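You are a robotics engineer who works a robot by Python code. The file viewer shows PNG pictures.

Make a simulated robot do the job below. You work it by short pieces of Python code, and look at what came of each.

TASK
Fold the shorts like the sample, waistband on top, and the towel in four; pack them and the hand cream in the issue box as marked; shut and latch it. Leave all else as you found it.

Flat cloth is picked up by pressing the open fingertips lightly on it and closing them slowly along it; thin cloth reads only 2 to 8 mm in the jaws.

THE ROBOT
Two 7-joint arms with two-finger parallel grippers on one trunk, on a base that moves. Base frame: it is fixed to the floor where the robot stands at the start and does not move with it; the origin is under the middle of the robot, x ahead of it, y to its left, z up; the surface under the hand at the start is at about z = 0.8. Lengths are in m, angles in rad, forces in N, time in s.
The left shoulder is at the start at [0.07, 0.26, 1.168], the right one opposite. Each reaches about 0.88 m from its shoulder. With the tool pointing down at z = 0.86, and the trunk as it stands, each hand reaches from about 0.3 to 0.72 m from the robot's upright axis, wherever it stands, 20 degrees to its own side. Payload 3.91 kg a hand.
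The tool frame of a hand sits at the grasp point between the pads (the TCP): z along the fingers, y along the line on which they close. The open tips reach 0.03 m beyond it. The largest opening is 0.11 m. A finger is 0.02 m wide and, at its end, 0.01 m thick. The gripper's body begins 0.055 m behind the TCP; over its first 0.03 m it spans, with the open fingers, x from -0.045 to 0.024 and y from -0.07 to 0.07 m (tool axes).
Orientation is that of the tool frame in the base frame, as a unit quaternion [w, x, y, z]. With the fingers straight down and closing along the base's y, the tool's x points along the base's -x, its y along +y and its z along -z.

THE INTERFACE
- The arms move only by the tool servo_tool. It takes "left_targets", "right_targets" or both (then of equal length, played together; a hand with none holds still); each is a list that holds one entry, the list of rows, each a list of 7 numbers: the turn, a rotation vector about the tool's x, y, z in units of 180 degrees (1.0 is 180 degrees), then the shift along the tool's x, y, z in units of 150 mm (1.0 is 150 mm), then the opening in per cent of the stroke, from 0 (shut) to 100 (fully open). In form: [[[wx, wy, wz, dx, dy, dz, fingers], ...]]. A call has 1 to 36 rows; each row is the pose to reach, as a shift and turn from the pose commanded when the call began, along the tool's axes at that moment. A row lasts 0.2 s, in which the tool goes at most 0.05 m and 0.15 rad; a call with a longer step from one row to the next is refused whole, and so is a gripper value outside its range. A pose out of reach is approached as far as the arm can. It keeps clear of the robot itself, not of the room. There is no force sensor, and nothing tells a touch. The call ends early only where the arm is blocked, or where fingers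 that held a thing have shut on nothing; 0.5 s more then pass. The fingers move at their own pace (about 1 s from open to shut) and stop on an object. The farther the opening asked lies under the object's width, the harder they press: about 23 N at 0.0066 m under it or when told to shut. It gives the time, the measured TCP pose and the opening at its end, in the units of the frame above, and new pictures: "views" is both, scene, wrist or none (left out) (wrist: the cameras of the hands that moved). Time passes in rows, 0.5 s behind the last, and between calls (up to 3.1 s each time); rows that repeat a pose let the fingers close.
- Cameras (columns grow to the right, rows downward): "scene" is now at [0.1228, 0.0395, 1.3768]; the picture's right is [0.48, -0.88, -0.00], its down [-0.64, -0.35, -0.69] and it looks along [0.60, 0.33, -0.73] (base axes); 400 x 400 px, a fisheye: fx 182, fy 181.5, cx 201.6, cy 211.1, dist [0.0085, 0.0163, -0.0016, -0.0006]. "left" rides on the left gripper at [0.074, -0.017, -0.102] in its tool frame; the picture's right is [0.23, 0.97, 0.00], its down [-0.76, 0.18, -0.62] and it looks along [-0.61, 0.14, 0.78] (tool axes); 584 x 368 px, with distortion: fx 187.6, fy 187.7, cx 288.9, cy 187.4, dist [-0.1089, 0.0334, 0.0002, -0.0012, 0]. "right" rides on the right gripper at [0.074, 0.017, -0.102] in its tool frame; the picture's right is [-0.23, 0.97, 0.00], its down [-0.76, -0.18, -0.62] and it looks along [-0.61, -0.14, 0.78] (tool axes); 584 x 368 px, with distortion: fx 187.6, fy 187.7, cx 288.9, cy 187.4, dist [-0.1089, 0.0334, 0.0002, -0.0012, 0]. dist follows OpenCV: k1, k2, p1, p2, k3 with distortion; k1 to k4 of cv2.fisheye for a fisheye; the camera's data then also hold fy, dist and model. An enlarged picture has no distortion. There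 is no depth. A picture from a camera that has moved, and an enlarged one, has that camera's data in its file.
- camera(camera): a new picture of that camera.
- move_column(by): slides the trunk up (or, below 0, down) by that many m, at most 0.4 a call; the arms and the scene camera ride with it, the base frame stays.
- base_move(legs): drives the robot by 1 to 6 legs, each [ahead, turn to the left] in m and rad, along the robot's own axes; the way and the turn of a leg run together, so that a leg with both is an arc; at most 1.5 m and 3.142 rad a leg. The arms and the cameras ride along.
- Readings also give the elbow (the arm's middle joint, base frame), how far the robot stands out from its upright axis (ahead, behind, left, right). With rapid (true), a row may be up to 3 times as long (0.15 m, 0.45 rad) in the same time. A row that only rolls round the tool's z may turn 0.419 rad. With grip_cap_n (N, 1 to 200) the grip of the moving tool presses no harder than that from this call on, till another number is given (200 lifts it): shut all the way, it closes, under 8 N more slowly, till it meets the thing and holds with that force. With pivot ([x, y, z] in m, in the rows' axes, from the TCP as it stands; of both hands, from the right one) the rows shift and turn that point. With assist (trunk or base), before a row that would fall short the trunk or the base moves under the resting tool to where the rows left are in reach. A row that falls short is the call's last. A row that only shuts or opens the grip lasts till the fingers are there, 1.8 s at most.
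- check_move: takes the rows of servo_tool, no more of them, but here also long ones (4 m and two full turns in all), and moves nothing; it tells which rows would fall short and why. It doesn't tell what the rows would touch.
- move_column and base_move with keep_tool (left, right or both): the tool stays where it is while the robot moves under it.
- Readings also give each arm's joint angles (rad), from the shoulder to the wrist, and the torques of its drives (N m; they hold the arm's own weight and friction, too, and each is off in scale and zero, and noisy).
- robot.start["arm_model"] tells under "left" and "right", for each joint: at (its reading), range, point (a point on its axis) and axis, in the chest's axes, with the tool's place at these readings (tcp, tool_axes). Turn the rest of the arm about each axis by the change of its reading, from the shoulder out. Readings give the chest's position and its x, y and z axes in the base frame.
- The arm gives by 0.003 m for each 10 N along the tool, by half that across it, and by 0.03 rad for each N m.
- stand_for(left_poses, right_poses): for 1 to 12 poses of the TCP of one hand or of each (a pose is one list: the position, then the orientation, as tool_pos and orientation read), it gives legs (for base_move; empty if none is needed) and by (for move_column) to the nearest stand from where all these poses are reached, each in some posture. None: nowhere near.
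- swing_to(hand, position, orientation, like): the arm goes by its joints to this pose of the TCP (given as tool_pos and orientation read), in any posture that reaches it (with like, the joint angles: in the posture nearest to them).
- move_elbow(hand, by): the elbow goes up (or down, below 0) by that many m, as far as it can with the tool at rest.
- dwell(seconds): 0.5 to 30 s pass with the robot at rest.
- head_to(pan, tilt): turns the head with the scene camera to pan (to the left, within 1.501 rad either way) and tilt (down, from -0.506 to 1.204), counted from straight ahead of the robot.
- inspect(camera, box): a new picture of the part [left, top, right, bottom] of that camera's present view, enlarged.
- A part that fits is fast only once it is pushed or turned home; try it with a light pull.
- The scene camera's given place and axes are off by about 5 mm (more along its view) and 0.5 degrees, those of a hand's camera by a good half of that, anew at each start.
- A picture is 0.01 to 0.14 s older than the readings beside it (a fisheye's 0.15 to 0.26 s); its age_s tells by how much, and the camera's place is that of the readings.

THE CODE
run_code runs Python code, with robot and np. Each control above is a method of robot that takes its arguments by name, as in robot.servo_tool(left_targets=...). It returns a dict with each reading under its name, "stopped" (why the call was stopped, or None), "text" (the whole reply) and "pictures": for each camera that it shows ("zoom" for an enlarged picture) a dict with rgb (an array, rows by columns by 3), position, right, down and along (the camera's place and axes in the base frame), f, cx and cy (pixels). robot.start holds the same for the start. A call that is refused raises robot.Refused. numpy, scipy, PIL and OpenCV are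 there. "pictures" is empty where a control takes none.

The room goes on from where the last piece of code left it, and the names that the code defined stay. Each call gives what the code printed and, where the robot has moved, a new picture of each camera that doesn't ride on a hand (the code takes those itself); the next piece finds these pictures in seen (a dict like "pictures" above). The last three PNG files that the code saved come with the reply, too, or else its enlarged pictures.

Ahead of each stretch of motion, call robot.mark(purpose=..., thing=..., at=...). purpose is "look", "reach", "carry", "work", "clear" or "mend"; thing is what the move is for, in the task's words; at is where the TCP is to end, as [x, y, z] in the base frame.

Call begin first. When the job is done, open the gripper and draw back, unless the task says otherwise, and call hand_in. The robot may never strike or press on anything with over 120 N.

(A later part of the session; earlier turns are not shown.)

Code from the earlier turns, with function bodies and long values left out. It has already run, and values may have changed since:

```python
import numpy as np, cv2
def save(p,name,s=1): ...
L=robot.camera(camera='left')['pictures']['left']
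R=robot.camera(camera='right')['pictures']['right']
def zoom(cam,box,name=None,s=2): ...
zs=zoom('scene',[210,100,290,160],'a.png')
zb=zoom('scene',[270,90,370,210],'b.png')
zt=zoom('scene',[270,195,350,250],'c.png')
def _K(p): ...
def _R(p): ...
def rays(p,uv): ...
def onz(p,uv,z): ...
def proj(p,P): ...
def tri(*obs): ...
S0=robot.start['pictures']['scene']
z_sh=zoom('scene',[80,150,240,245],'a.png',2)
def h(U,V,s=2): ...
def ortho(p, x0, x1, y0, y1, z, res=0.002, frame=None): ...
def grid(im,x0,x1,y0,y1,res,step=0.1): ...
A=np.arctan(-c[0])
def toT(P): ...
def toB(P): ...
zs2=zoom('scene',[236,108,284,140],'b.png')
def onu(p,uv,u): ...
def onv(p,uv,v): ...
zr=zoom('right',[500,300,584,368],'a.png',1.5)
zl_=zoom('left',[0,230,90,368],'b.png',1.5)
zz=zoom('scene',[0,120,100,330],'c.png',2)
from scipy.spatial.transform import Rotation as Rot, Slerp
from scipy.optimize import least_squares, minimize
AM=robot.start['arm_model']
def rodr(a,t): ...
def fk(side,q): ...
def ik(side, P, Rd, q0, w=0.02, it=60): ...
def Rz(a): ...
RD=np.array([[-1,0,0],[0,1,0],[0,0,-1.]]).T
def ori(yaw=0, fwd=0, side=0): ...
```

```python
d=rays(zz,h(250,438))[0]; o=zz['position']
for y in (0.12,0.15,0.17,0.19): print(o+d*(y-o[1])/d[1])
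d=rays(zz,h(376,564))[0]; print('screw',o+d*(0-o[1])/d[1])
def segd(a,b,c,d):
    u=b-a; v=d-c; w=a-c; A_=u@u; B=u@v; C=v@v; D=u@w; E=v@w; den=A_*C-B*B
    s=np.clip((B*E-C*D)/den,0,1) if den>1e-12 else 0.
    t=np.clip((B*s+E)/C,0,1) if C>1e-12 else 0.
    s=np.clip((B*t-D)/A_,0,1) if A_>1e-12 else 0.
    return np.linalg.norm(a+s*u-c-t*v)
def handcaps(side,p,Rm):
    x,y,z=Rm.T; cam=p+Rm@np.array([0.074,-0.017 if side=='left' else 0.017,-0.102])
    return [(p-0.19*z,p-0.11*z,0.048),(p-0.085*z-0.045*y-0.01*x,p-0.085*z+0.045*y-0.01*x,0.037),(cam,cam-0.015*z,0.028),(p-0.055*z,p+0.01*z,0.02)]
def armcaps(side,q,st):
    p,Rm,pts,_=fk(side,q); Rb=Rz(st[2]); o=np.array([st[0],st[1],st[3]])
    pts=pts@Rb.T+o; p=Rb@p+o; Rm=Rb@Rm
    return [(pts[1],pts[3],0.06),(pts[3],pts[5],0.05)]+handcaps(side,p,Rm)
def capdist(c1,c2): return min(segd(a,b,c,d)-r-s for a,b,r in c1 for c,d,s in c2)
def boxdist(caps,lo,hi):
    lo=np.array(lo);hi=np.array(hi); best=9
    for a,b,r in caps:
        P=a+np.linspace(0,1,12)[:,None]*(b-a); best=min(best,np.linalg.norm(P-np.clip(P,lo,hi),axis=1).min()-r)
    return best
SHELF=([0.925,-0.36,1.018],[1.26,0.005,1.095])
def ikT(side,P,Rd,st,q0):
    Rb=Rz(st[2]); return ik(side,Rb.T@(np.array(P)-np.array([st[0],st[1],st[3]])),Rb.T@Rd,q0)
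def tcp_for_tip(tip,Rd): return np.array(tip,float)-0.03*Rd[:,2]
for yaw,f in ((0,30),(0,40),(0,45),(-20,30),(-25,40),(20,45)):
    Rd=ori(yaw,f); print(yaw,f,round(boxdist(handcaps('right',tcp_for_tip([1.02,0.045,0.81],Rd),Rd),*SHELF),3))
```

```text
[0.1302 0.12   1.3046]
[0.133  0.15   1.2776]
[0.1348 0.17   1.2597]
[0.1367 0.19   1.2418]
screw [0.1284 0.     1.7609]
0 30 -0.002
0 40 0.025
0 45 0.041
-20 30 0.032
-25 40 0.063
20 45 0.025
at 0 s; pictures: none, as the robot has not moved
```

```python
import itertools,time
def wristd(side,tip,Rd,st):
    sh=np.array([st[0],st[1],st[3]])+Rz(st[2])@np.array([0.07,0.26 if side=='left' else -0.26,0])
    return np.linalg.norm(np.array(tip)-0.22*Rd[:,2]-sh)
def evalplan(st,plan,verbose=False):
    q={s:np.array(AM[s]['at']) for s in AM}; out=[]
    for step in plan:
        caps={}; errs=[]
        for s,(tip,Rd) in step.items():
            q[s],e,_=ikT(s,tcp_for_tip(tip,Rd),Rd,st,q[s]); errs.append(e); caps[s]=armcaps(s,q[s],st)
        row=(max(errs),capdist(caps['left'],caps['right']),min(boxdist(caps[s],*SHELF) for s in caps),wristd('left',*step['left'],st),wristd('right',*step['right'],st))
        out.append(row)
        if verbose: print(np.round(row,3),q['left'].round(2),q['right'].round(2), caps['left'][0][1].round(2),caps['right'][0][1].round(2))
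    return np.array(out)
Z=0.808
def mk(near,far,Rn,Rf):
    H=[(0.58,-0.075,Z),(0.58,0.06,Z+.13),(0.58,0.21,Z+.17),(0.58,0.36,Z+.12),(0.58,0.497,Z+.01)]
    W=[(1.02,0.045,Z),(1.02,0.12,Z+.08),(1.02,0.21,Z+.10),(1.02,0.30,Z+.07),(1.02,0.377,Z+.01)]
    return [{near:(H[i],Rn(i/4)),far:(W[i],Rf(i/4))} for i in range(5)]
print('opt1')
for st in ([0.28,0.28,0.1,1.17],[0.28,0.25,0.25,1.17],[0.28,0.3,0.0,1.12],[0.28,0.22,0.3,1.22]):
    print(st); evalplan(st,mk('left','right',lambda t:ori(-90,35+5*t),lambda t:ori(5+15*t,42+5*t)),True)
print('opt2')
for st in ([0.28,0.12,-0.1,1.17],[0.28,0.15,-0.25,1.2],[0.28,0.1,0.0,1.15]):
    print(st); evalplan(st,mk('right','left',lambda t:ori(90,35+5*t),lambda t:ori(-25+25*t,40)),True)
```

```text
opt1
[0.28, 0.28, 0.1, 1.17]
[0.311 0.225 0.023 0.586 0.536] [ 1.33  0.12 -1.29  2.15 -1.29 -0.23  1.8 ] [ 1.64  0.61 -2.23  1.53 -0.49 -0.5   2.4 ] [0.69 0.6  1.09] [ 0.72 -0.14  1.17]
[0.    0.107 0.034 0.442 0.515] [ 1.39 -0.31 -1.36  1.88 -1.29 -0.37  1.95] [ 1.77  0.51 -2.14  1.61 -0.68 -0.49  2.53] [0.68 0.44 1.11] [ 0.73 -0.1   1.22]
[0.    0.172 0.091 0.327 0.526] [ 1.45  0.05 -1.2   2.37 -1.38 -0.2   2.15] [ 1.77  0.34 -2.09  1.55 -0.75 -0.49  2.6 ] [0.7  0.57 1.13] [ 0.75 -0.04  1.23]
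[0.046 0.17  0.126 0.27  0.56 ] [ 2.09  0.34 -2.53  2.37 -0.01 -0.04  1.55] [ 1.68  0.15 -2.08  1.38 -0.7  -0.5   2.58] [0.64 0.69 1.33] [0.75 0.04 1.2 ]
[0.    0.26  0.152 0.329 0.609] [ 1.77  0.94 -2.51  2.35 -0.27 -0.05  0.95] [ 1.54 -0.04 -2.12  1.12 -0.57 -0.47  2.47] [0.53 0.86 1.19] [0.75 0.11 1.14]
[0.28, 0.25, 0.25, 1.17]
[0.234 0.266 0.019 0.583 0.502] [ 0.67  0.09 -1.4   2.01 -0.95 -0.64  1.02] [ 1.66  0.78 -2.26  1.68 -0.53 -0.62  2.48] [0.52 0.58 0.88] [ 0.75 -0.15  1.18]
[0.    0.104 0.034 0.446 0.482] [ 1.65 -0.34 -1.6   1.89 -0.91 -0.19  1.94] [ 1.8   0.66 -2.16  1.75 -0.76 -0.59  2.64] [0.66 0.46 1.2 ] [ 0.76 -0.11  1.22]
[0.    0.175 0.078 0.345 0.496] [ 1.7   0.09 -1.52  2.29 -0.93 -0.12  1.97] [ 1.8   0.48 -2.11  1.68 -0.83 -0.57  2.73] [0.65 0.61 1.22] [ 0.78 -0.04  1.23]
[0.    0.209 0.107 0.306 0.534] [ 1.52  0.59 -1.54  2.44 -0.93 -0.04  1.58] [ 1.71  0.28 -2.1   1.51 -0.78 -0.58  2.7 ] [0.56 0.78 1.15] [0.79 0.03 1.2 ]
[0.    0.26  0.121 0.368 0.586] [ 1.25  0.98 -1.63  2.2  -0.85  0.1   0.89] [ 1.56  0.09 -2.13  1.25 -0.63 -0.57  2.59] [0.43 0.86 1.09] [0.78 0.1  1.15]
[0.28, 0.3, 0.0, 1.12]
[0.274 0.191 0.025 0.574 0.544] [ 1.38  0.09 -1.28  2.11 -1.29 -0.25  1.9 ] [ 1.71  0.52 -2.19  1.49 -0.56 -0.4   2.39] [0.72 0.56 1.06] [ 0.69 -0.13  1.15]
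[0.    0.082 0.034 0.436 0.529] [ 1.53 -0.29 -1.29  1.9  -1.33 -0.3   2.11] [ 1.84  0.42 -2.11  1.54 -0.72 -0.36  2.5 ] [0.7  0.42 1.11] [ 0.7  -0.09  1.2 ]
[0.    0.166 0.1   0.317 0.54 ] [ 1.63  0.08 -1.17  2.4  -1.33 -0.11  2.35] [ 1.85  0.25 -2.06  1.48 -0.77 -0.36  2.56] [0.73 0.56 1.16] [ 0.71 -0.03  1.21]
[0.062 0.151 0.14  0.239 0.569] [ 2.28  0.37 -2.53  2.4  -0.01  0.05  1.73] [ 1.76  0.06 -2.05  1.33 -0.73 -0.38  2.55] [0.64 0.68 1.34] [0.72 0.04 1.18]
[0.03  0.252 0.17  0.277 0.61 ] [ 1.91  1.06 -2.53  2.4  -0.34  0.04  1.04] [ 1.62 -0.12 -2.09  1.1  -0.61 -0.38  2.46] [0.55 0.88 1.16] [0.72 0.11 1.12]
[0.28, 0.22, 0.3, 1.22]
[0.225 0.261 0.018 0.584 0.515] [ 0.27  0.12 -1.22  1.83 -0.64 -0.65  0.26] [ 1.48  0.79 -2.14  1.63 -0.48 -0.7   2.42] [0.37 0.54 0.86] [ 0.77 -0.16  1.18]
[0.154 0.2   0.034 0.443 0.49 ] [ 0.63 -0.06 -1.42  1.95 -0.64 -0.84  0.76] [ 1.61  0.69 -2.04  1.72 -0.76 -0.7   2.59] [0.5  0.5  0.92] [ 0.78 -0.13  1.22]
[0.    0.176 0.068 0.349 0.507] [ 1.48  0.13 -1.48  2.28 -1.05 -0.18  1.78] [ 1.62  0.5  -1.99  1.63 -0.85 -0.69  2.66] [0.63 0.62 1.19] [ 0.8  -0.06  1.23]
[0.    0.209 0.095 0.333 0.55 ] [ 1.33  0.62 -1.49  2.34 -0.99 -0.05  1.33] [ 1.54  0.29 -1.99  1.42 -0.77 -0.68  2.6 ] [0.51 0.77 1.14] [0.8  0.02 1.2 ]
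[0.    0.26  0.117 0.416 0.609] [ 1.11  0.93 -1.56  2.02 -0.9   0.14  0.68] [ 1.41  0.09 -2.04  1.11 -0.58 -0.62  2.45] [0.4  0.83 1.11] [0.78 0.1  1.15]
opt2
[0.28, 0.12, -0.1, 1.17]
[0.174 0.205 0.063 0.613 0.319] [ 1.5   0.03 -2.    1.08 -0.64 -0.34  2.27] [ 0.99  0.71 -1.33  1.48 -1.22  0.38  0.48] [0.75 0.32 1.13] [ 0.56 -0.4   1.01]
[0.213 0.042 0.055 0.562 0.273] [ 1.65  0.22 -1.92  1.35 -0.82 -0.4   2.42] [ 1.5   0.22 -1.52  1.48 -1.22  0.51  1.12] [0.75 0.39 1.19] [ 0.69 -0.24  1.15]
[0.    0.178 0.139 0.531 0.339] [ 1.71  0.41 -1.92  1.51 -0.88 -0.43  2.49] [ 1.53  0.02 -1.3   2.31 -1.26 -0.22  2.15] [0.74 0.46 1.21] [ 0.7  -0.16  1.16]
[0.    0.104 0.185 0.522 0.454] [ 1.67  0.57 -1.96  1.56 -0.82 -0.49  2.47] [ 1.39 -0.32 -1.43  1.83 -1.17 -0.39  1.89] [0.73 0.52 1.19] [ 0.68 -0.03  1.11]
[0.109 0.161 0.305 0.535 0.592] [ 1.57  0.67 -2.02  1.51 -0.67 -0.53  2.4 ] [ 0.72 -0.32 -1.27  1.41 -1.05 -0.7   1.01] [0.71 0.55 1.16] [ 0.57 -0.02  0.91]
[0.28, 0.15, -0.25, 1.2]
[0.    0.275 0.063 0.599 0.373] [ 1.47  0.16 -2.04  1.17 -0.61 -0.43  2.36] [ 1.14  0.86 -1.58  2.18 -0.93 -0.07  0.91] [0.78 0.33 1.15] [ 0.45 -0.44  1.09]
[0.    0.223 0.063 0.542 0.312] [ 1.63  0.35 -1.97  1.46 -0.82 -0.5   2.53] [ 1.28  0.45 -1.26  2.42 -1.25 -0.1   1.64] [0.79 0.4  1.21] [ 0.58 -0.34  1.11]
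[0.    0.186 0.139 0.507 0.358] [ 1.69  0.54 -1.98  1.63 -0.88 -0.54  2.6 ] [ 1.39 -0.01 -1.3   2.24 -1.28 -0.22  1.91] [0.78 0.47 1.23] [ 0.65 -0.18  1.14]
[0.    0.123 0.224 0.497 0.463] [ 1.65  0.71 -2.02  1.68 -0.8  -0.6   2.56] [ 1.22 -0.36 -1.41  1.78 -1.22 -0.41  1.68] [0.76 0.53 1.21] [ 0.64 -0.04  1.09]
[0.109 0.186 0.305 0.513 0.599] [ 1.54  0.82 -2.08  1.63 -0.63 -0.64  2.47] [ 0.81 -0.36 -1.59  1.38 -0.89 -0.51  1.06] [0.74 0.57 1.18] [ 0.56 -0.02  0.96]
[0.28, 0.1, 0.0, 1.15]
[0.204 0.196 0.063 0.624 0.284] [ 1.52 -0.06 -1.98  0.99 -0.65 -0.26  2.21] [ 0.98  0.77 -1.3   1.48 -1.22  0.43  0.51] [0.72 0.31 1.12] [ 0.6  -0.4   0.99]
[0.232 0.019 0.039 0.578 0.249] [ 1.67  0.13 -1.9   1.26 -0.82 -0.32  2.36] [ 1.58  0.23 -1.54  1.48 -1.22  0.55  1.23] [0.73 0.38 1.18] [ 0.73 -0.22  1.15]
[0.166 0.015 0.139 0.55  0.33 ] [ 1.72  0.31 -1.9   1.41 -0.87 -0.35  2.42] [ 1.71 -0.18 -1.42  1.48 -1.22  0.29  1.69] [0.72 0.45 1.2 ] [ 0.71 -0.06  1.2 ]
[0.    0.092 0.166 0.541 0.449] [ 1.69  0.46 -1.94  1.46 -0.81 -0.4   2.4 ] [ 1.54 -0.29 -1.49  1.87 -1.08 -0.35  2.04] [0.7  0.5  1.18] [ 0.7  -0.02  1.14]
[0.107 0.147 0.268 0.554 0.588] [ 1.59  0.57 -1.99  1.42 -0.69 -0.45  2.34] [ 0.81 -0.29 -1.26  1.46 -1.03 -0.68  1.13] [0.68 0.54 1.14] [ 0.61 -0.03  0.91]
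at 0 s; pictures: none, as the robot has not moved
```

```python
def fkT(side,q,st):
    p,Rm,pts,_=fk(side,q); Rb=Rz(st[2]); o=np.array([st[0],st[1],st[3]]); return Rb@p+o,Rb@Rm,pts@Rb.T+o
RNG={s:np.array(AM[s]['range']) for s in AM}
def pos(x): return np.maximum(x,0)
def optstand(near,far,st0,Rn,Rf,umax=0.28,mg=0.15):
    H=[(0.58,-0.075,Z),(0.58,0.21,Z+.2),(0.58,0.497,Z+.015)]; W=[(1.02,0.045,Z),(1.02,0.21,Z+.11),(1.02,0.377,Z+.015)]
    x0=list(st0)
    for i in range(3):
        for s,T,Rd in ((near,H,Rn),(far,W,Rf)): x0+=list(ikT(s,tcp_for_tip(T[i],Rd),Rd,st0,AM[s]['at'])[0])
    def res(x):
        st=x[:4]; r=[20*pos(st[0]-umax),20*pos(1.08-st[3]),20*pos(st[3]-1.4),20*pos(st[1]-0.3)]; Q=x[4:].reshape(3,2,7); Rs=[]
        for i in range(3):
            caps=[]
            for j,(s,T) in enumerate(((near,H),(far,W))):
                q=Q[i,j]; p,Rm,pts=fkT(s,q,st); r+=list(30*(p+0.03*Rm[:,2]-T[i])); Rs.append(Rm)
                tilt=np.arccos(-Rm[2,2]); r+=[3*pos(tilt-(0.75 if (i==0 and j==1) else 0.6 if i==0 else 0.85)),0.03*tilt,(5 if i==0 else 0.03)*Rm[2,1]]
                r+=list(3*pos(RNG[s][:,0]+mg-q))+list(3*pos(q-RNG[s][:,1]+mg))+[2*pos(0.7-q[3])]
                c=[(pts[1],pts[3],0.06),(pts[3],pts[5],0.05)]+handcaps(s,p,Rm); caps.append(c)
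                r+=[10*pos(0.95-pts[3][2])]
                if j==1: r+=[20*pos(0.035-boxdist(c[1:],*SHELF))]
            r+=[10*pos(0.06-capdist(caps[0][1:3],caps[1][:2]))]
        for j in range(2):
            r+=list(0.03*(Q[1,j]-Q[0,j]))+list(0.03*(Q[2,j]-Q[1,j]))
            r+=list(0.08*Rot.from_matrix(Rs[2+j]@Rs[j].T).as_rotvec())+list(0.08*Rot.from_matrix(Rs[4+j]@Rs[2+j].T).as_rotvec())
        return np.array(r,float)
    o=least_squares(res,np.array(x0),max_nfev=40); st=o.x[:4]; Q=o.x[4:].reshape(3,2,7)
    print(near,'near; cost',round(o.cost,4),'stand',st)
    for i in range(3):
        for j,s in enumerate((near,far)):
            p,Rm,pts=fkT(s,Q[i,j],st); print('  ',s,(p+.03*Rm[:,2]).round(3),'z',Rm[:,2].round(2),'y',Rm[:,1].round(2),Q[i,j].round(2),'el',pts[3].round(2))
    return o
t=time.time()
o1=optstand('right','left',[0.28,0.18,-0.2,1.2],ori(30,20),ori(-20,40)); print(time.time()-t)
o2=optstand('left','right',[0.28,0.18,0.2,1.2],ori(-30,20),ori(10,42)); print(time.time()-t)
```

```text
right near; cost 0.0033 stand [ 0.2576  0.3    -0.244   1.0802]
   right [ 0.58  -0.075  0.808] z [ 0.12  0.16 -0.98] y [-0.79  0.61  0.  ] [ 1.72  1.   -1.7   2.36 -1.31  0.01  1.79] el [ 0.41 -0.32  1.11]
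   left [1.02  0.045 0.808] z [ 0.49 -0.47 -0.73] y [0.7  0.72 0.  ] [ 1.64 -0.18 -2.22  0.7  -0.49  0.12  2.24] el [0.72 0.36 1.09]
   right [0.58  0.21  1.008] z [ 0.05  0.46 -0.89] y [-0.86  0.47  0.19] [ 2.01  0.41 -1.33  2.31 -1.09  0.4   2.49] el [ 0.55 -0.17  1.24]
   left [1.02  0.21  0.918] z [ 0.4  -0.38 -0.83] y [ 0.69  0.72 -0.  ] [ 1.95  0.2  -2.15  1.17 -0.71  0.23  2.21] el [0.74 0.5  1.21]
   right [0.58  0.497 0.823] z [-0.04  0.68 -0.73] y [-0.85  0.36  0.38] [ 1.45 -0.25 -1.6   1.82 -0.85 -0.22  2.23] el [0.64 0.07 1.04]
   left [1.02  0.377 0.823] z [ 0.34 -0.31 -0.89] y [0.67 0.74 0.  ] [ 1.89  0.51 -2.26  1.35 -0.66  0.19  2.04] el [0.75 0.61 1.17]
3.8394932746887207
left near; cost 0.0043 stand [0.2784 0.1168 0.151  1.0985]
   left [ 0.58  -0.075  0.808] z [-0.12 -0.55 -0.82] y [ 0.98 -0.2  -0.  ] [ 1.4  -0.25 -1.57  1.81 -1.05 -0.2   1.6 ] el [0.68 0.31 1.04]
   right [1.02  0.045 0.808] z [ 0.68 -0.06 -0.73] y [ 0.09  1.   -0.  ] [ 1.38  0.34 -1.41  1.39 -1.32 -0.9   2.68] el [ 0.76 -0.17  1.03]
   left [0.58  0.21  1.008] z [-0.12 -0.44 -0.89] y [ 0.99 -0.16 -0.06] [ 1.91  0.48 -1.26  2.36 -1.14  0.52  1.88] el [0.61 0.58 1.22]
   right [1.02  0.21  0.918] z [ 0.64  0.22 -0.74] y [-0.11  0.98  0.19] [ 1.75  0.09 -1.73  1.23 -1.06 -0.39  2.77] el [ 0.76 -0.08  1.16]
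   left [0.58  0.497 0.823] z [ 0.   -0.33 -0.95] y [ 1.    0.06 -0.02] [ 1.59  1.25 -1.56  2.33 -1.32  0.22  1.02] el [0.4  0.75 1.1 ]
   right [1.02  0.377 0.823] z [ 0.58  0.48 -0.66] y [-0.29  0.87  0.39] [ 1.54 -0.25 -1.97  0.7  -0.54 -0.14  2.62] el [0.72 0.04 1.08]
8.549408674240112
at 0 s; pictures: none, as the robot has not moved
```

```python
from scipy.interpolate import PchipInterpolator, CubicSpline
RA=Rz(A)
def q2R(q): return Rot.from_quat([q[1],q[2],q[3],q[0]]).as_matrix()
def R2q(Rm): x,y,z,w=Rot.from_matrix(Rm).as_quat(); return [float(w),float(x),float(y),float(z)]
last=dict(robot.start); cmd={}; opn={'left':100.,'right':100.}
def meas(s,r=None):
    r=r or last; return toT(r[s+'_tool_pos']), RA.T@q2R(r[s+'_orientation'])
def sync(sides=('left','right')):
    for s in sides: cmd[s]=meas(s)
sync()
def stand(r=None):
    r=r or last; c=toT(r['chest position']); ax=r['chest axes'][0]; return np.array([c[0],c[1],np.arctan2(ax[1],ax[0])-A,c[2]])
def tip(s): p,Rm=meas(s); return p+0.03*Rm[:,2]
def show(r=None):
    r=r or last
    print('t',r['time_s'],'stopped',r['stopped'],'stand',stand(r))
    for s in ('left','right'):
        p,Rm=meas(s,r); print(' ',s,'tip',p+.03*Rm[:,2],'err',((p-cmd[s][0])*1000).round(1),'z',Rm[:,2].round(2),'y',Rm[:,1].round(2),'w',r[s+'_gripper_width'],'el',toT(r[s+'_elbow']).round(2)); print('    q',np.round(r[s+'_joint angles'],2),'tq',r[s+'_joint torques'])
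def plan(W,v=0.04,wv=0.12,ease=True,start=None,nmin=2,lin=False):
    # W: {side:[(tip,R,open),...]} in table frame, fingertip centre; returns {side:[(tcp,R,open)]}
    sides=list(W); n=len(W[sides[0]]); P={};Rr={};O={}
    for s in sides:
        p0,R0=(start or cmd)[s][:2]; o0=start[s][2] if start else opn[s]; P[s]=[p0+.03*R0[:,2]]; Rr[s]=[R0]; O[s]=[o0]
        for (p,Rm,o) in W[s]:
            P[s].append(P[s][-1] if p is None else np.array(p,float)); Rr[s].append(Rr[s][-1] if Rm is None else Rm); O[s].append(O[s][-1] if o is None else o)
    k=[0]
    for i in range(n):
        k.append(k[-1]+max(max(np.linalg.norm(P[s][i+1]-P[s][i])/v,Rot.from_matrix(Rr[s][i].T@Rr[s][i+1]).magnitude()/wv,0.3) for s in sides))
    k=np.array(k); ss=np.linspace(0,k[-1],400); D={}
    from scipy.spatial.transform import RotationSpline
    def ev(s,x):
        pp=np.stack([np.interp(x,k,np.array(P[s])[:,j]) for j in range(3)],1) if lin else PchipInterpolator(k,np.array(P[s]))(x)
        rr=Slerp(k,Rot.from_matrix(np.array(Rr[s])))(np.clip(x,0,k[-1])); M=rr.as_matrix()
        return pp-0.03*M[:,:,2],rr,np.interp(x,k,O[s])
    c=np.zeros(399)+1e-4
    for s in sides:
        pp,rr,_=ev(s,ss); c=np.maximum(c,np.maximum(np.linalg.norm(np.diff(pp,axis=0),axis=1)/v,(rr[:-1].inv()*rr[1:]).magnitude()/wv))
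    c=np.maximum(c,0.3*np.diff(ss)); C=np.r_[0,np.cumsum(c)]; ramp=2.0 if ease else 0
    N=max(nmin,int(np.ceil(C[-1]+ramp))); tt=np.linspace(0,N,N*20+1)
    vel=np.minimum(1,np.minimum(tt,N-tt)/ramp+0.02) if ease else np.ones_like(tt)
    S=np.r_[0,np.cumsum((vel[1:]+vel[:-1])/2)]; S=S/S[-1]*C[-1]; x=np.interp(S[20::20],C,ss); x[-1]=k[-1]
    out={}
    for s in sides:
        pp,rr,oo=ev(s,x); out[s]=list(zip(pp,rr.as_matrix(),oo))
    return out
def rows(pl):
    kw={}
    for s,Lr in pl.items():
        p0,R0=cmd[s]
        kw[s+'_targets']=[[[float(a) for a in np.r_[Rot.from_matrix(R0.T@Rm).as_rotvec()/np.pi,R0.T@(p-p0)/0.15,np.clip(o,0,100)]] for p,Rm,o in Lr]]
    return kw
def cat(*pls): return {s:sum([pl[s] for pl in pls],[]) for s in pls[0]}
def endof(pl): return {s:pl[s][-1] for s in pl}
def check(pl):
    n=len(next(iter(pl.values()))); 
    if n>36:
        idx=np.unique(np.linspace(0,n-1,36).round().astype(int)); pl={s:[pl[s][i] for i in idx] for s in pl}
    r=robot.check_move(**rows(pl)); print(n,'rows:',r['text']); return r
def run(pl,views=None,quiet=False,**kw):
    global last
    n=len(next(iter(pl.values())))
    for i in range(0,n,36):
        part={s:pl[s][i:i+36] for s in pl}
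        if views and i+36>=n: kw['views']=views
        r=robot.servo_tool(**rows(part),**kw); last=r
        for s in part: cmd[s]=part[s][-1][:2]; opn[s]=float(part[s][-1][2])
        if r['stopped'] or max(np.linalg.norm(meas(s)[0]-cmd[s][0]) for s in part)>0.015:
            print('!!',r['text']); sync(list(part)); break
    if not quiet: show()
    return r
def mark(purpose,thing,at): robot.mark(purpose=purpose,thing=thing,at=[float(a) for a in toB(at)])
ST1=np.array([0.28,0.12,0.15,1.10])
def rel(tp,Rm,st):   # pose wanted at stand st -> the same arm pose at the present stand (height kept)
    s0=stand(); Rq=Rz(s0[2]-st[2]); return Rq@(np.array(tp)-[st[0],st[1],0])+[s0[0],s0[1],0], Rq@Rm
RL1=ori(-100,35); RR1=ori(-5,43)
print(RL1.round(2),RR1.round(2))
pl=plan({'left':[(*rel([0.64,0.36,0.99],ori(-60,15),ST1),70)],'right':[(*rel([0.84,-0.12,0.97],ori(0,30),ST1),70)]})
check(pl)
print(robot.stand_for(left_poses=[list(toB(tcp_for_tip(t_,RL1)))+R2q(RA@RL1) for t_ in ([0.59,-0.08,Z],[0.59,0.5,Z])],right_poses=[list(toB(tcp_for_tip([1.02,0.045,Z],RR1)))+R2q(RA@RR1),list(toB(tcp_for_tip([1.02,0.377,Z+.015],ori(30,47))))+R2q(RA@ori(30,47))])['text'])
```

```text
[[ 0.14  0.98 -0.1 ]
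 [ 0.81 -0.17 -0.56]
 [-0.57  0.   -0.82]] [[-0.73  0.09  0.68]
 [ 0.06  1.   -0.06]
 [-0.68  0.   -0.73]]
13 rows: right hand would fall short: row 11, 12, 13 (row 11: joint 5, 7 at its end (1 is at the shoulder); short by 0.009 m and 0.052 rad; the last pose is in reach with the trunk moved by 0.15 m; with assist the robot looks for a place from which the rows are in reach)
legs: [[0.0, 0.785], [0.4243, 0.0], [0.0, -0.262]]
by: 0.0
at 0 s; pictures: scene
```

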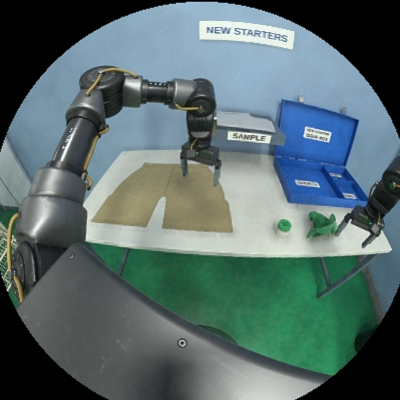

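```python
def vt(tp,Rm,st):
    s0=stand(); Rq=Rz(s0[2]-st[2]); return Rq@(np.array(tp)-[st[0],st[1],st[3]])+[s0[0],s0[1],s0[3]], Rq@Rm
def vcheck(W,st):
    W2={s:[(*vt(p,Rm,st),o) for p,Rm,o in W[s]] for s in W}
    n=len(next(iter(W.values()))); pl={s:[(tcp_for_tip(p,Rm),Rm,o) for p,Rm,o in W2[s]] for s in W}
    r=robot.check_move(**rows(pl)); print(np.round(st,3),r['text']); return r
def foldW(RLa,RLb,RRa,RRb):
    def mid(a,b,t): return Slerp([0,1],Rot.from_matrix(np.array([a,b])))(t).as_matrix()
    Lw=[((0.64,0.36,0.93),ori(-60,15)),((0.60,0.1,0.9),RLa),((0.59,-0.08,Z),RLa),((0.59,0.04,Z+.14),mid(RLa,RLb,.25)),((0.59,0.21,Z+.2),mid(RLa,RLb,.5)),((0.59,0.38,Z+.13),mid(RLa,RLb,.75)),((0.59,0.5,Z+.015),RLb)]
    Rw=[((0.86,-0.08,0.90),ori(-5,25)),((0.95,0.04,0.87),RRa),((1.02,0.045,Z),RRa),((1.02,0.12,Z+.08),mid(RRa,RRb,.25)),((1.02,0.21,Z+.11),mid(RRa,RRb,.5)),((1.02,0.30,Z+.08),mid(RRa,RRb,.75)),((1.02,0.377,Z+.015),RRb)]
    return {'left':[(p,Rm,50) for p,Rm in Lw],'right':[(p,Rm,50) for p,Rm in Rw]}
W1=foldW(ori(-102,35),ori(-90,20),ori(-5,43),ori(15,42,25))
for st in ([0.28,0.12,0.15,1.10],[0.28,0.14,0.15,1.14],[0.28,0.12,0.25,1.168],[0.28,0.10,0.25,1.13],[0.29,0.10,0.2,1.168]):
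    vcheck(W1,st)
```

```text
[0.28 0.12 0.15 1.1 ] right hand would fall short: row 1, 2, 3 (row 1: joint 7 at its end (1 is at the shoulder); short by 0.018 m and 0.14 rad; another posture of the arm reaches the last pose; with assist the robot looks for a place from which the rows are in reach)
[0.28 0.14 0.15 1.14] right hand would fall short: row 1, 2, 3 (row 1: joint 5, 7 at its end (1 is at the shoulder); short by 0.014 m and 0.105 rad; another posture of the arm reaches the last pose; with assist the robot looks for a place from which the rows are in reach)
[0.28  0.12  0.25  1.168] right hand would fall short: row 1, 2, 3 (row 1: joint 5, 7 at its end (1 is at the shoulder); short by 0.036 m and 0.175 rad; another posture of the arm reaches the last pose; with assist the robot looks for a place from which the rows are in reach)
[0.28 0.1  0.25 1.13] right hand would fall short: row 1, 2, 3 (row 1: joint 5, 7 at its end (1 is at the shoulder); short by 0.032 m and 0.192 rad; another posture of the arm reaches the last pose; with assist the robot looks for a place from which the rows are in reach)
[0.29  0.1   0.2   1.168] right hand would fall short: row 1, 2, 3 (row 1: joint 5, 7 at its end (1 is at the shoulder); short by 0.033 m and 0.192 rad; another posture of the arm reaches the last pose; with assist the robot looks for a place from which the rows are in reach)
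at 0 s; pictures: scene
```

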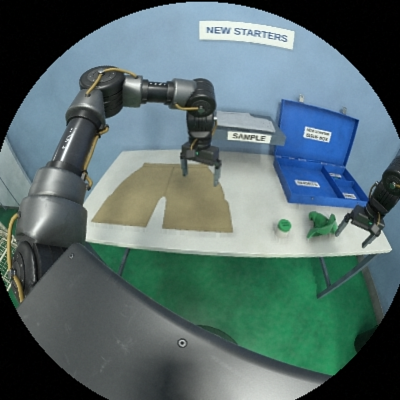

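```python
FL=np.diag([-1.,-1.,1.])
def mid(a,b,t): return Slerp([0,1],Rot.from_matrix(np.array([a,b])))(t).as_matrix()
def foldW(RLa,RLb,RRa,RRb):
    Lw=[((0.72,0.42,0.95),ori(-20,5)),((0.64,0.36,0.93),ori(-60,15)),((0.60,0.1,0.9),RLa),((0.59,-0.08,Z),RLa),((0.59,0.04,Z+.14),mid(RLa,RLb,.25)),((0.59,0.21,Z+.2),mid(RLa,RLb,.5)),((0.59,0.38,Z+.13),mid(RLa,RLb,.75)),((0.59,0.5,Z+.015),RLb)]
    Rw=[((0.85,-0.10,0.89),ori(90,0)),((0.84,-0.08,0.90),ori(-5,25)@FL),((0.95,0.04,0.87),RRa),((1.02,0.045,Z),RRa),((1.02,0.12,Z+.08),mid(RRa,RRb,.25)),((1.02,0.21,Z+.11),mid(RRa,RRb,.5)),((1.02,0.30,Z+.08),mid(RRa,RRb,.75)),((1.02,0.377,Z+.015),RRb)]
    return {'left':[(p,Rm,50) for p,Rm in Lw],'right':[(p,Rm,50) for p,Rm in Rw]}
W1=foldW(ori(-102,35),ori(-90,20),ori(-5,43)@FL,ori(15,42,25)@FL)
for st in ([0.28,0.12,0.15,1.10],[0.28,0.14,0.15,1.14],[0.28,0.12,0.25,1.168],[0.28,0.10,0.25,1.13],[0.29,0.10,0.2,1.168]):
    vcheck(W1,st)
for yaw,f in ((-5,40),(-5,43),(-15,40),(-15,35),(-20,35),(0,50)):
    Rd=ori(yaw,f)@FL; print(yaw,f,[round(boxdist([c],*SHELF),3) for c in handcaps('right',tcp_for_tip([1.02,0.045,0.81],Rd),Rd)])
```

```text
[0.28 0.12 0.15 1.1 ] every row is in reach
[0.28 0.14 0.15 1.14] every row is in reach
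[0.28  0.12  0.25  1.168] every row is in reach
[0.28 0.1  0.25 1.13] every row is in reach
[0.29  0.1   0.2   1.168] every row is in reach
-5 40 [np.float64(0.032), np.float64(0.089), np.float64(0.027), np.float64(0.13)]
-5 43 [np.float64(0.041), np.float64(0.094), np.float64(0.029), np.float64(0.133)]
-15 40 [np.float64(0.047), np.float64(0.091), np.float64(0.03), np.float64(0.133)]
-15 35 [np.float64(0.034), np.float64(0.084), np.float64(0.026), np.float64(0.128)]
-20 35 [np.float64(0.043), np.float64(0.085), np.float64(0.027), np.float64(0.13)]
0 50 [np.float64(0.058), np.float64(0.105), np.float64(0.033), np.float64(0.138)]
at 0 s; pictures: scene
```

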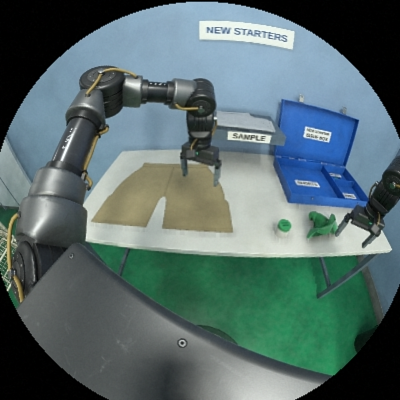

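```python
ST1=np.array([0.28,0.12,0.25,1.168])
RL1=ori(-102,35); RR1=ori(-8,43)@FL
Wr={'left':[(*rel([0.73,0.46,0.96],ori(-30,8),ST1),75),(*rel([0.66,0.38,0.93],ori(-75,18),ST1),50)],
    'right':[(*rel([0.88,-0.05,0.92],ori(95,0,-20),ST1),75),(*rel([0.86,0.0,0.89],ori(-5,38)@FL,ST1),50)]}
pl=plan(Wr,wv=0.14); r=check(pl)
if 'every row' in r['text']:
    mark('reach','shorts',[0.86,0.0,0.91])
    run(pl)
    s0=stand(); dv=ST1[:2]-s0[:2]; ch=np.arctan2(dv[1],dv[0]); half=ST1[2]-ch
    legs=[[0.0,float(ch-half-s0[2])],[float(np.linalg.norm(dv)*half/np.sin(half)),float(2*half)]]; print(legs)
    last=robot.base_move(legs=legs); sync(); show()
    r=robot.head_to(pan=-0.25,tilt=0.8); last=r; S1=r['pictures']['scene']
```

```text
23 rows: every row is in reach
t 5.2 stopped None stand [ 0.0001 -0.0003 -0.4247  1.1688]
  left tip [ 0.4589 -0.0344  0.9303] err [-0.5  0.   0.3] z [-0.12 -0.28 -0.95] y [ 0.92 -0.4   0.  ] w 0.0559 el [0.52 0.27 1.29]
    q [ 2.02  0.63 -2.06  2.22 -0.87  0.15  1.59] tq [19.81, -1.03, 5.91, -1.49, 0.72, 0.14, -0.04]
  right tip [ 0.3781 -0.4561  0.8897] err [-0.2  0.  -0.2] z [ 0.45 -0.42 -0.79] y [-0.69 -0.72 -0.  ] w 0.0559 el [ 0.23 -0.51  1.28]
    q [ 1.95  0.35 -2.3   2.26 -1.27 -0.63  0.66] tq [19.02, -0.35, 5.3, -1.17, -0.89, -0.66, 0.01]
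[[0.0, 0.9863324263836375], [0.305879823882243, -0.3116386367557663]]
t 10.2 stopped None stand [0.2822 0.1233 0.2551 1.1687]
  left tip [0.6607 0.3849 0.9297] err [0. 0. 0.] z [ 0.08 -0.3  -0.95] y [0.96 0.26 0.  ] w 0.0559 el [0.52 0.66 1.29]
    q [ 2.02  0.63 -2.06  2.22 -0.87  0.15  1.59] tq [18.77, -0.78, 6.0, -1.55, 0.69, 0.12, 0.06]
  right tip [0.8626 0.006  0.8897] err [0. 0. 0.] z [ 0.61 -0.05 -0.79] y [-0.08 -1.   -0.  ] w 0.0559 el [ 0.78 -0.13  1.28]
    q [ 1.95  0.35 -2.3   2.26 -1.27 -0.63  0.65] tq [19.12, 0.15, 5.72, -0.9, -0.73, -0.61, -0.14]
at 12 s; pictures: scene
```

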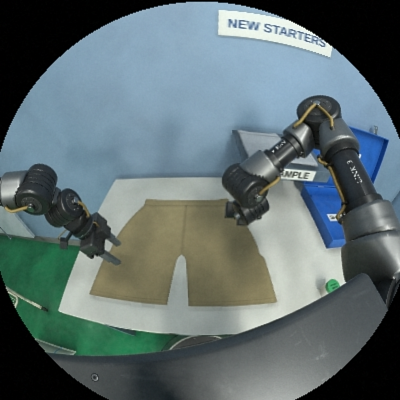

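```python
z2=zoom('scene',[228,120,322,185],'a.png')
L1=robot.camera(camera='left')['pictures']['left']; R1=robot.camera(camera='right')['pictures']['right']
save(L1,'b.png',2); save(R1,'c.png',2)
```

```text
3.11 times; it has an f, cx and cy of its own 565.8 (400, 400, 3)
at 12 s; pictures: a.png, b.png, c.png
```

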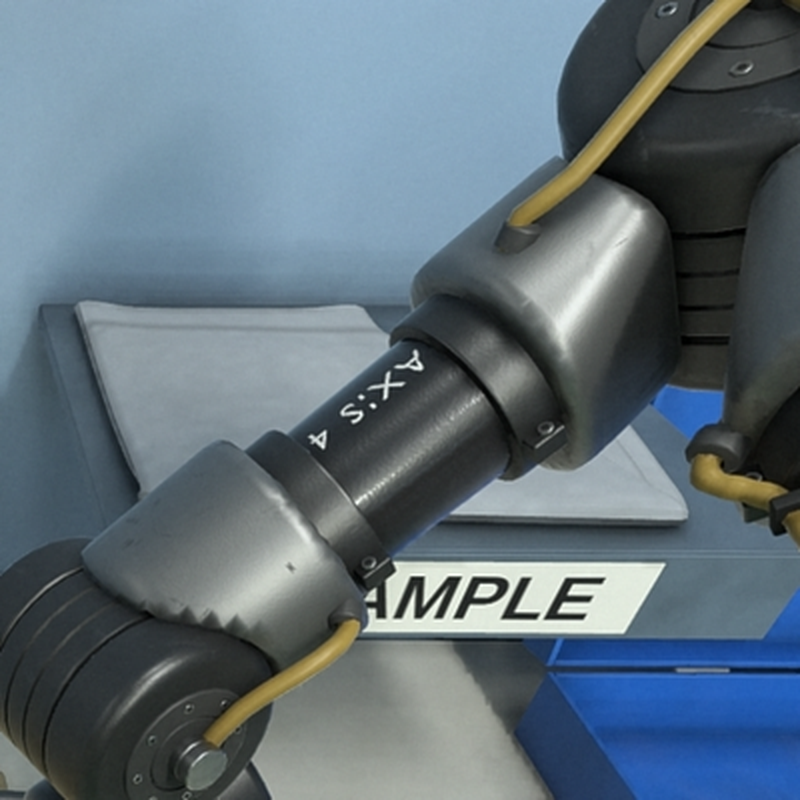

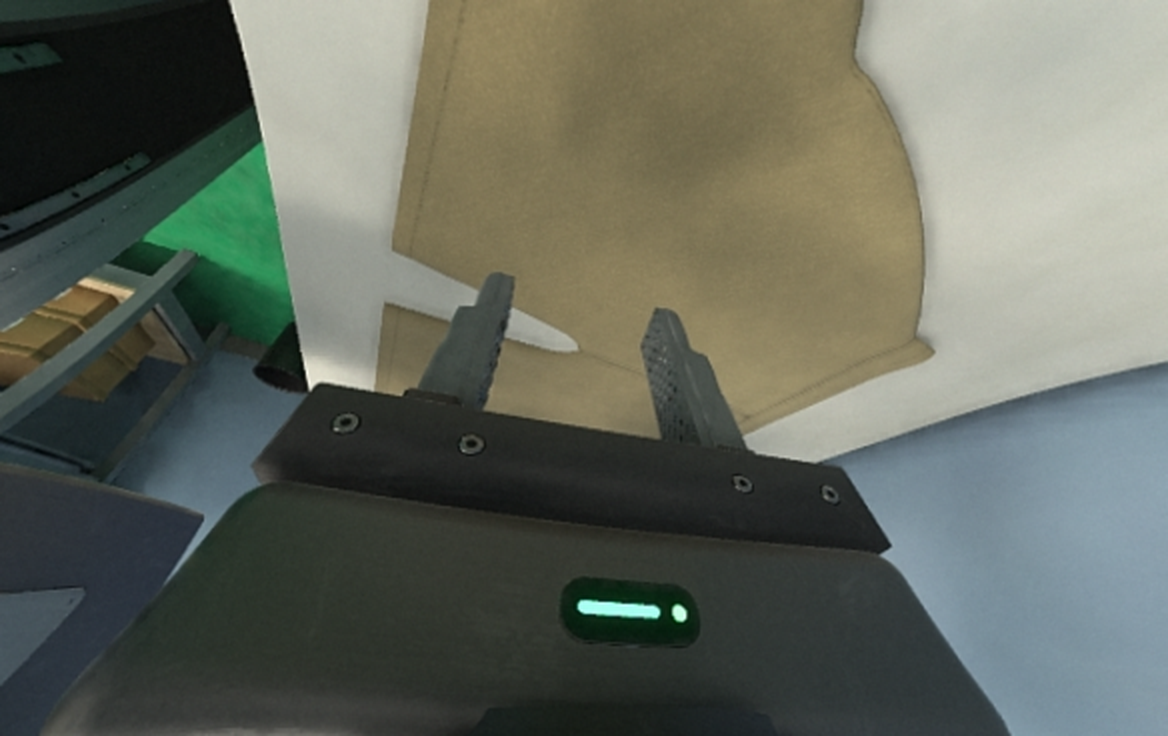

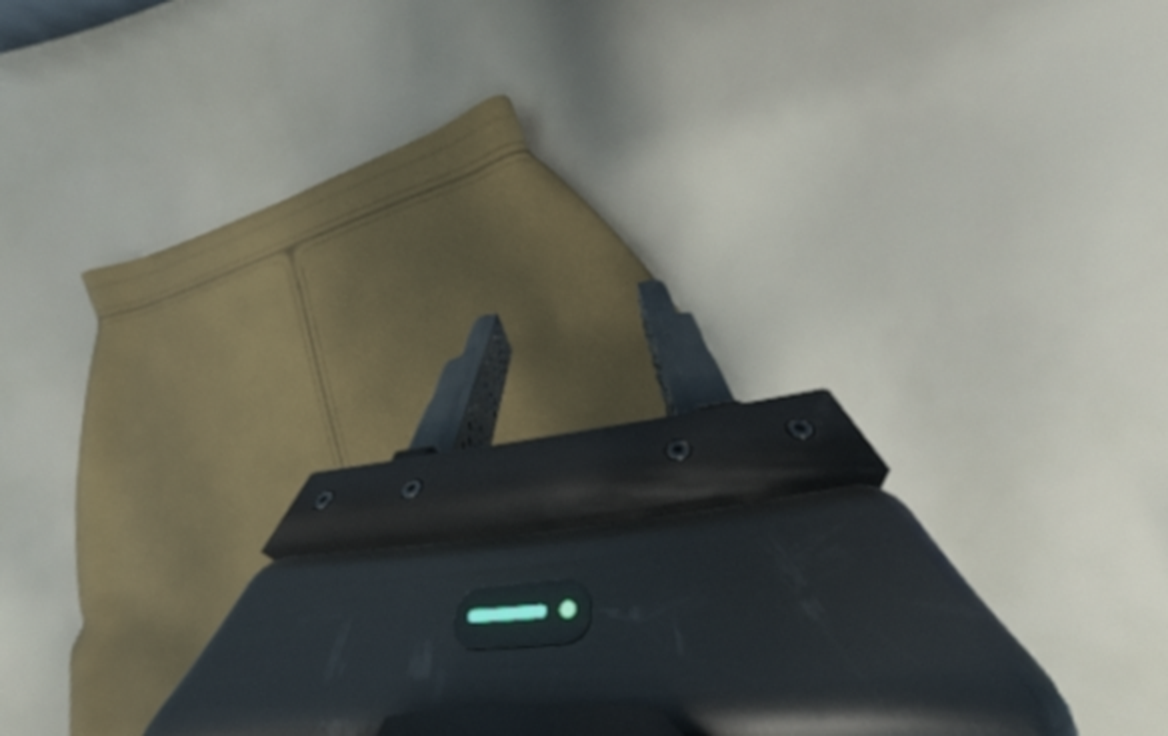

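```python
def T(*o):
    X,e=tri(*o); return toT(X),e
z3=zoom('scene',[85,190,285,315],'a.png')
print('waistL',T((L1,h(935,351)),(R1,h(82,272))))
print('hipL',T((L1,h(917,335)),(R1,h(100,318))))
print('notchL',T((L1,h(855,62)),(R1,h(83,625))))
print('hemLi',T((L1,h(392,249)),(L,h(880,16))),T((L1,h(392,249)),(z_sh,h(388,543))))
print('hemRi',T((L1,h(384,302)),(L,h(772,42))),T((L1,h(384,302)),(z_sh,h(461,548))))
print('crotch',T((L1,h(579,350)),(L,h(789,285))),T((L1,h(579,350)),(z_sh,h(467,409))))
print('seamtop',T((R1,h(290,251)),(z_sh,h(509,283))))
print('S waistL',T((z2,h(78,302)),(zs,h(66,272))))
print('S waistR',T((z2,h(360,307)),(zs,h(355,281))))
print('S foldR',T((z2,h(686,520)),(zs2,h(594,540))))
print('label TR',T((z2,h(665,563)),(zs,h(545,490))),'BR',T((z2,h(626,632)),(zs,h(522,569))))
print('shelf BL',toT(onz(z2,h(41,305),1.072)))
print('box BL',T((z2,h(547,678)),(zs,h(566,688))))
```

```text
1.57 times; it has an f, cx and cy of its own 285.8 (400, 400, 3)
waistL (array([1.0336, 0.4095, 0.8054]), [0.0024, 0.0024])
hipL (array([0.9948, 0.411 , 0.8033]), [0.0014, 0.0014])
notchL (array([0.745 , 0.4972, 0.8047]), [0.0003, 0.0003])
hemLi (array([0.5538, 0.2477, 0.7985]), [0.0001, 0.0001]) (array([0.558 , 0.2478, 0.8025]), [0.0045, 0.0045])
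hemRi (array([0.5532, 0.179 , 0.7993]), [0.0001, 0.0001]) (array([0.5569, 0.1776, 0.8021]), [0.0048, 0.0048])
crotch (array([0.7425, 0.2126, 0.7989]), [0.0, 0.0]) (array([0.746 , 0.2123, 0.8036]), [0.0056, 0.0056])
seamtop (array([0.9829, 0.2041, 0.8173]), [0.002, 0.002])
S waistL (array([ 1.2065, -0.0239,  1.0898]), [0.0001, 0.0001])
S waistR (array([ 1.2021, -0.2121,  1.089 ]), [0.0005, 0.0005])
S foldR (array([ 0.9448, -0.3025,  1.0795]), [0.002, 0.002])
label TR (array([ 0.9098, -0.2756,  1.0739]), [0.0003, 0.0003]) BR (array([ 0.9088, -0.2759,  1.0331]), [0.0001, 0.0001])
shelf BL [ 1.2495 -0.0066  1.072 ]
box BL (array([ 1.0933, -0.3918,  0.8659]), [0.0023, 0.0023])
at 12 s; pictures: a.png
```

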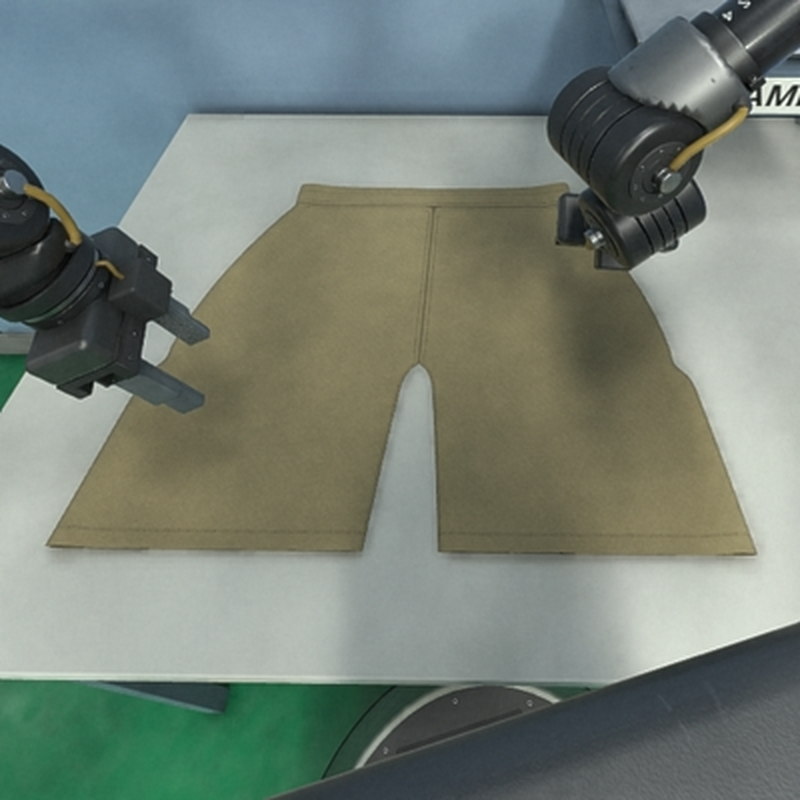

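```python
for zc in (0.800,0.804):
    print(zc)
    for n,(p_,uv) in dict(hemR=(z3,(757,554)),hemR_L=(L,(385,132)),hemL=(z3,(46,546)),hemLi=(z3,(362,550)),hemRi=(z3,(439,551)),crotch=(z3,(418,363)),waistL=(z3,(302,184)),waistR=(z3,(566,184)),waistR_R=(R1,(507,95)),waistL_R=(R1,(82,272)),bandR=(R1,(528,150)),bandM=(R1,(290,251)),bandM3=(z3,(434,207)),edge=(z3,(300,677)),edgeL=(L1,(262,140))).items():
        print('  ',n,toT(onz(p_,h(*uv),zc)))
def orthoT(p,u0,u1,v0,v1,z,res=0.001,step=0.05): return grid(ortho(p,u0,u1,v0,v1,z,res=res,frame=((0,0),A)),u0,u1,v0,v1,res,step)
save(orthoT(z3,0.44,1.12,-0.2,0.66,0.802),'a.png')
save(orthoT(R1,0.84,1.12,-0.1,0.45,0.802,0.0005),'b.png')
```

```text
0.8
   hemR [ 0.5591 -0.1109  0.8   ]
   hemR_L [ 0.5517 -0.1042  0.8   ]
   hemL [0.5625 0.5346 0.8   ]
   hemLi [0.5606 0.2463 0.8   ]
   hemRi [0.5601 0.1764 0.8   ]
   crotch [0.7518 0.2115 0.8   ]
   waistL [1.0555 0.4123 0.8   ]
   waistR [1.0574 0.0133 0.8   ]
   waistR_R [1.0414 0.0225 0.8   ]
   waistL_R [1.0411 0.4234 0.8   ]
   bandR [0.997  0.0186 0.8   ]
   bandM [0.9924 0.2178 0.8   ]
   bandM3 [1.0066 0.2096 0.8   ]
   edge [0.4698 0.2819 0.8   ]
   edgeL [0.4671 0.2986 0.8   ]
0.804
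   hemR [ 0.5581 -0.1091  0.804 ]
   hemR_L [ 0.5518 -0.1023  0.804 ]
   hemL [0.5615 0.5319 0.804 ]
   hemLi [0.5596 0.2456 0.804 ]
   hemRi [0.5591 0.1762 0.804 ]
   crotch [0.7494 0.211  0.804 ]
   waistL [1.051  0.4103 0.804 ]
   waistR [1.0529 0.0141 0.804 ]
   waistR_R [1.038 0.022 0.804]
   waistL_R [1.0377 0.4161 0.804 ]
   bandR [0.9943 0.0181 0.804 ]
   bandM [0.9898 0.2141 0.804 ]
   bandM3 [1.0025 0.2091 0.804 ]
   edge [0.4694 0.2809 0.804 ]
   edgeL [0.4696 0.3018 0.804 ]
at 12 s; pictures: a.png, b.png
```

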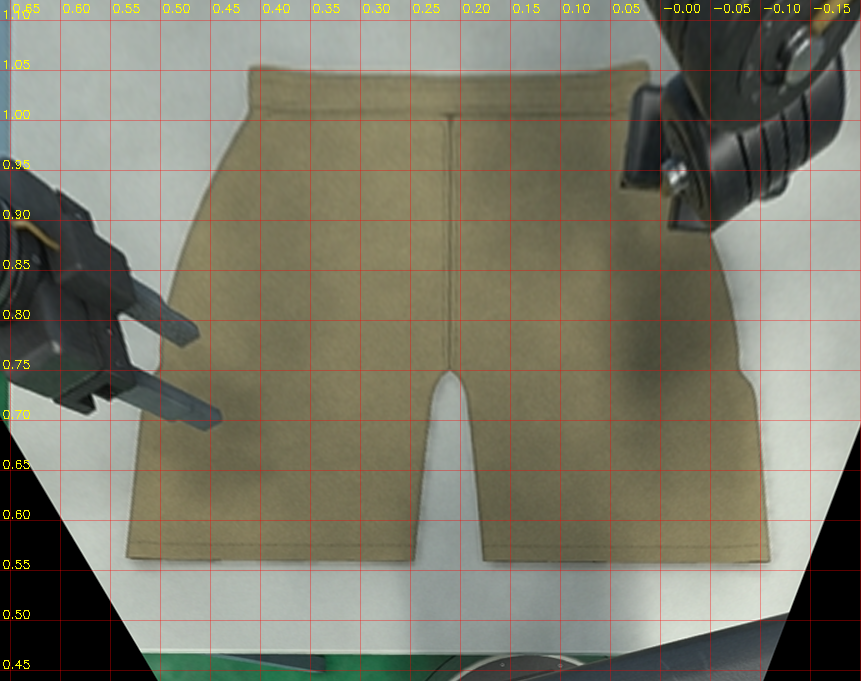

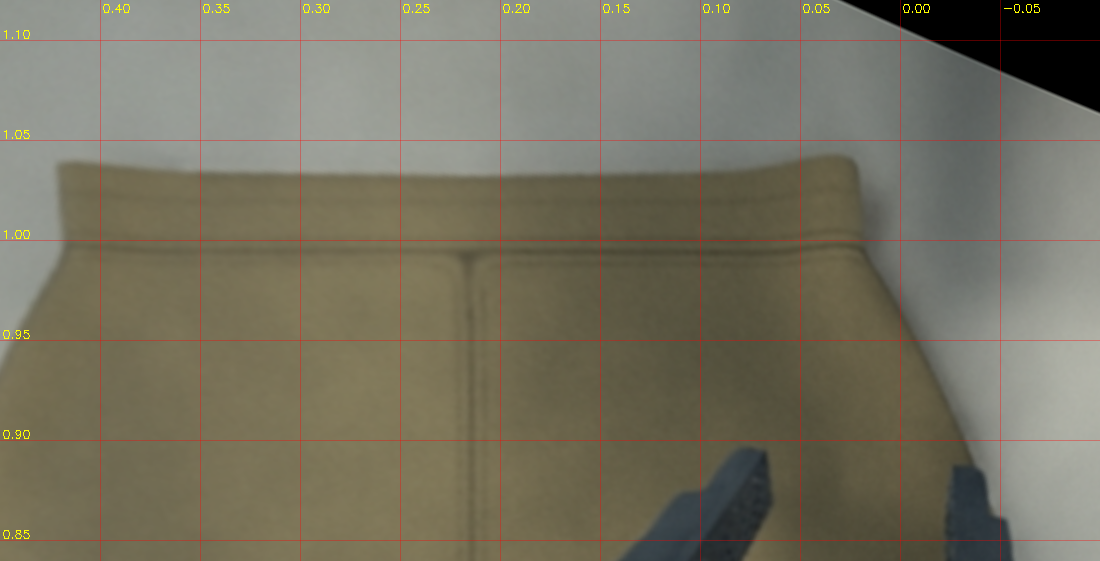

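```python
za=zoom('scene',[245,280,285,312],'a.png')
zb2=zoom('right',[215,30,295,100],'b.png',1.5)
zc2=zoom('left',[170,100,260,170],'c.png',1.5)
```

```text
7.42 times; it has an f, cx and cy of its own 1350.4 (400, 400, 3)
4.62 times; it has an f, cx and cy of its own 866.4 (372, 584, 3)
4.94 times; it has an f, cx and cy of its own 926.1 (372, 584, 3)
at 12 s; pictures: a.png, b.png, c.png
```

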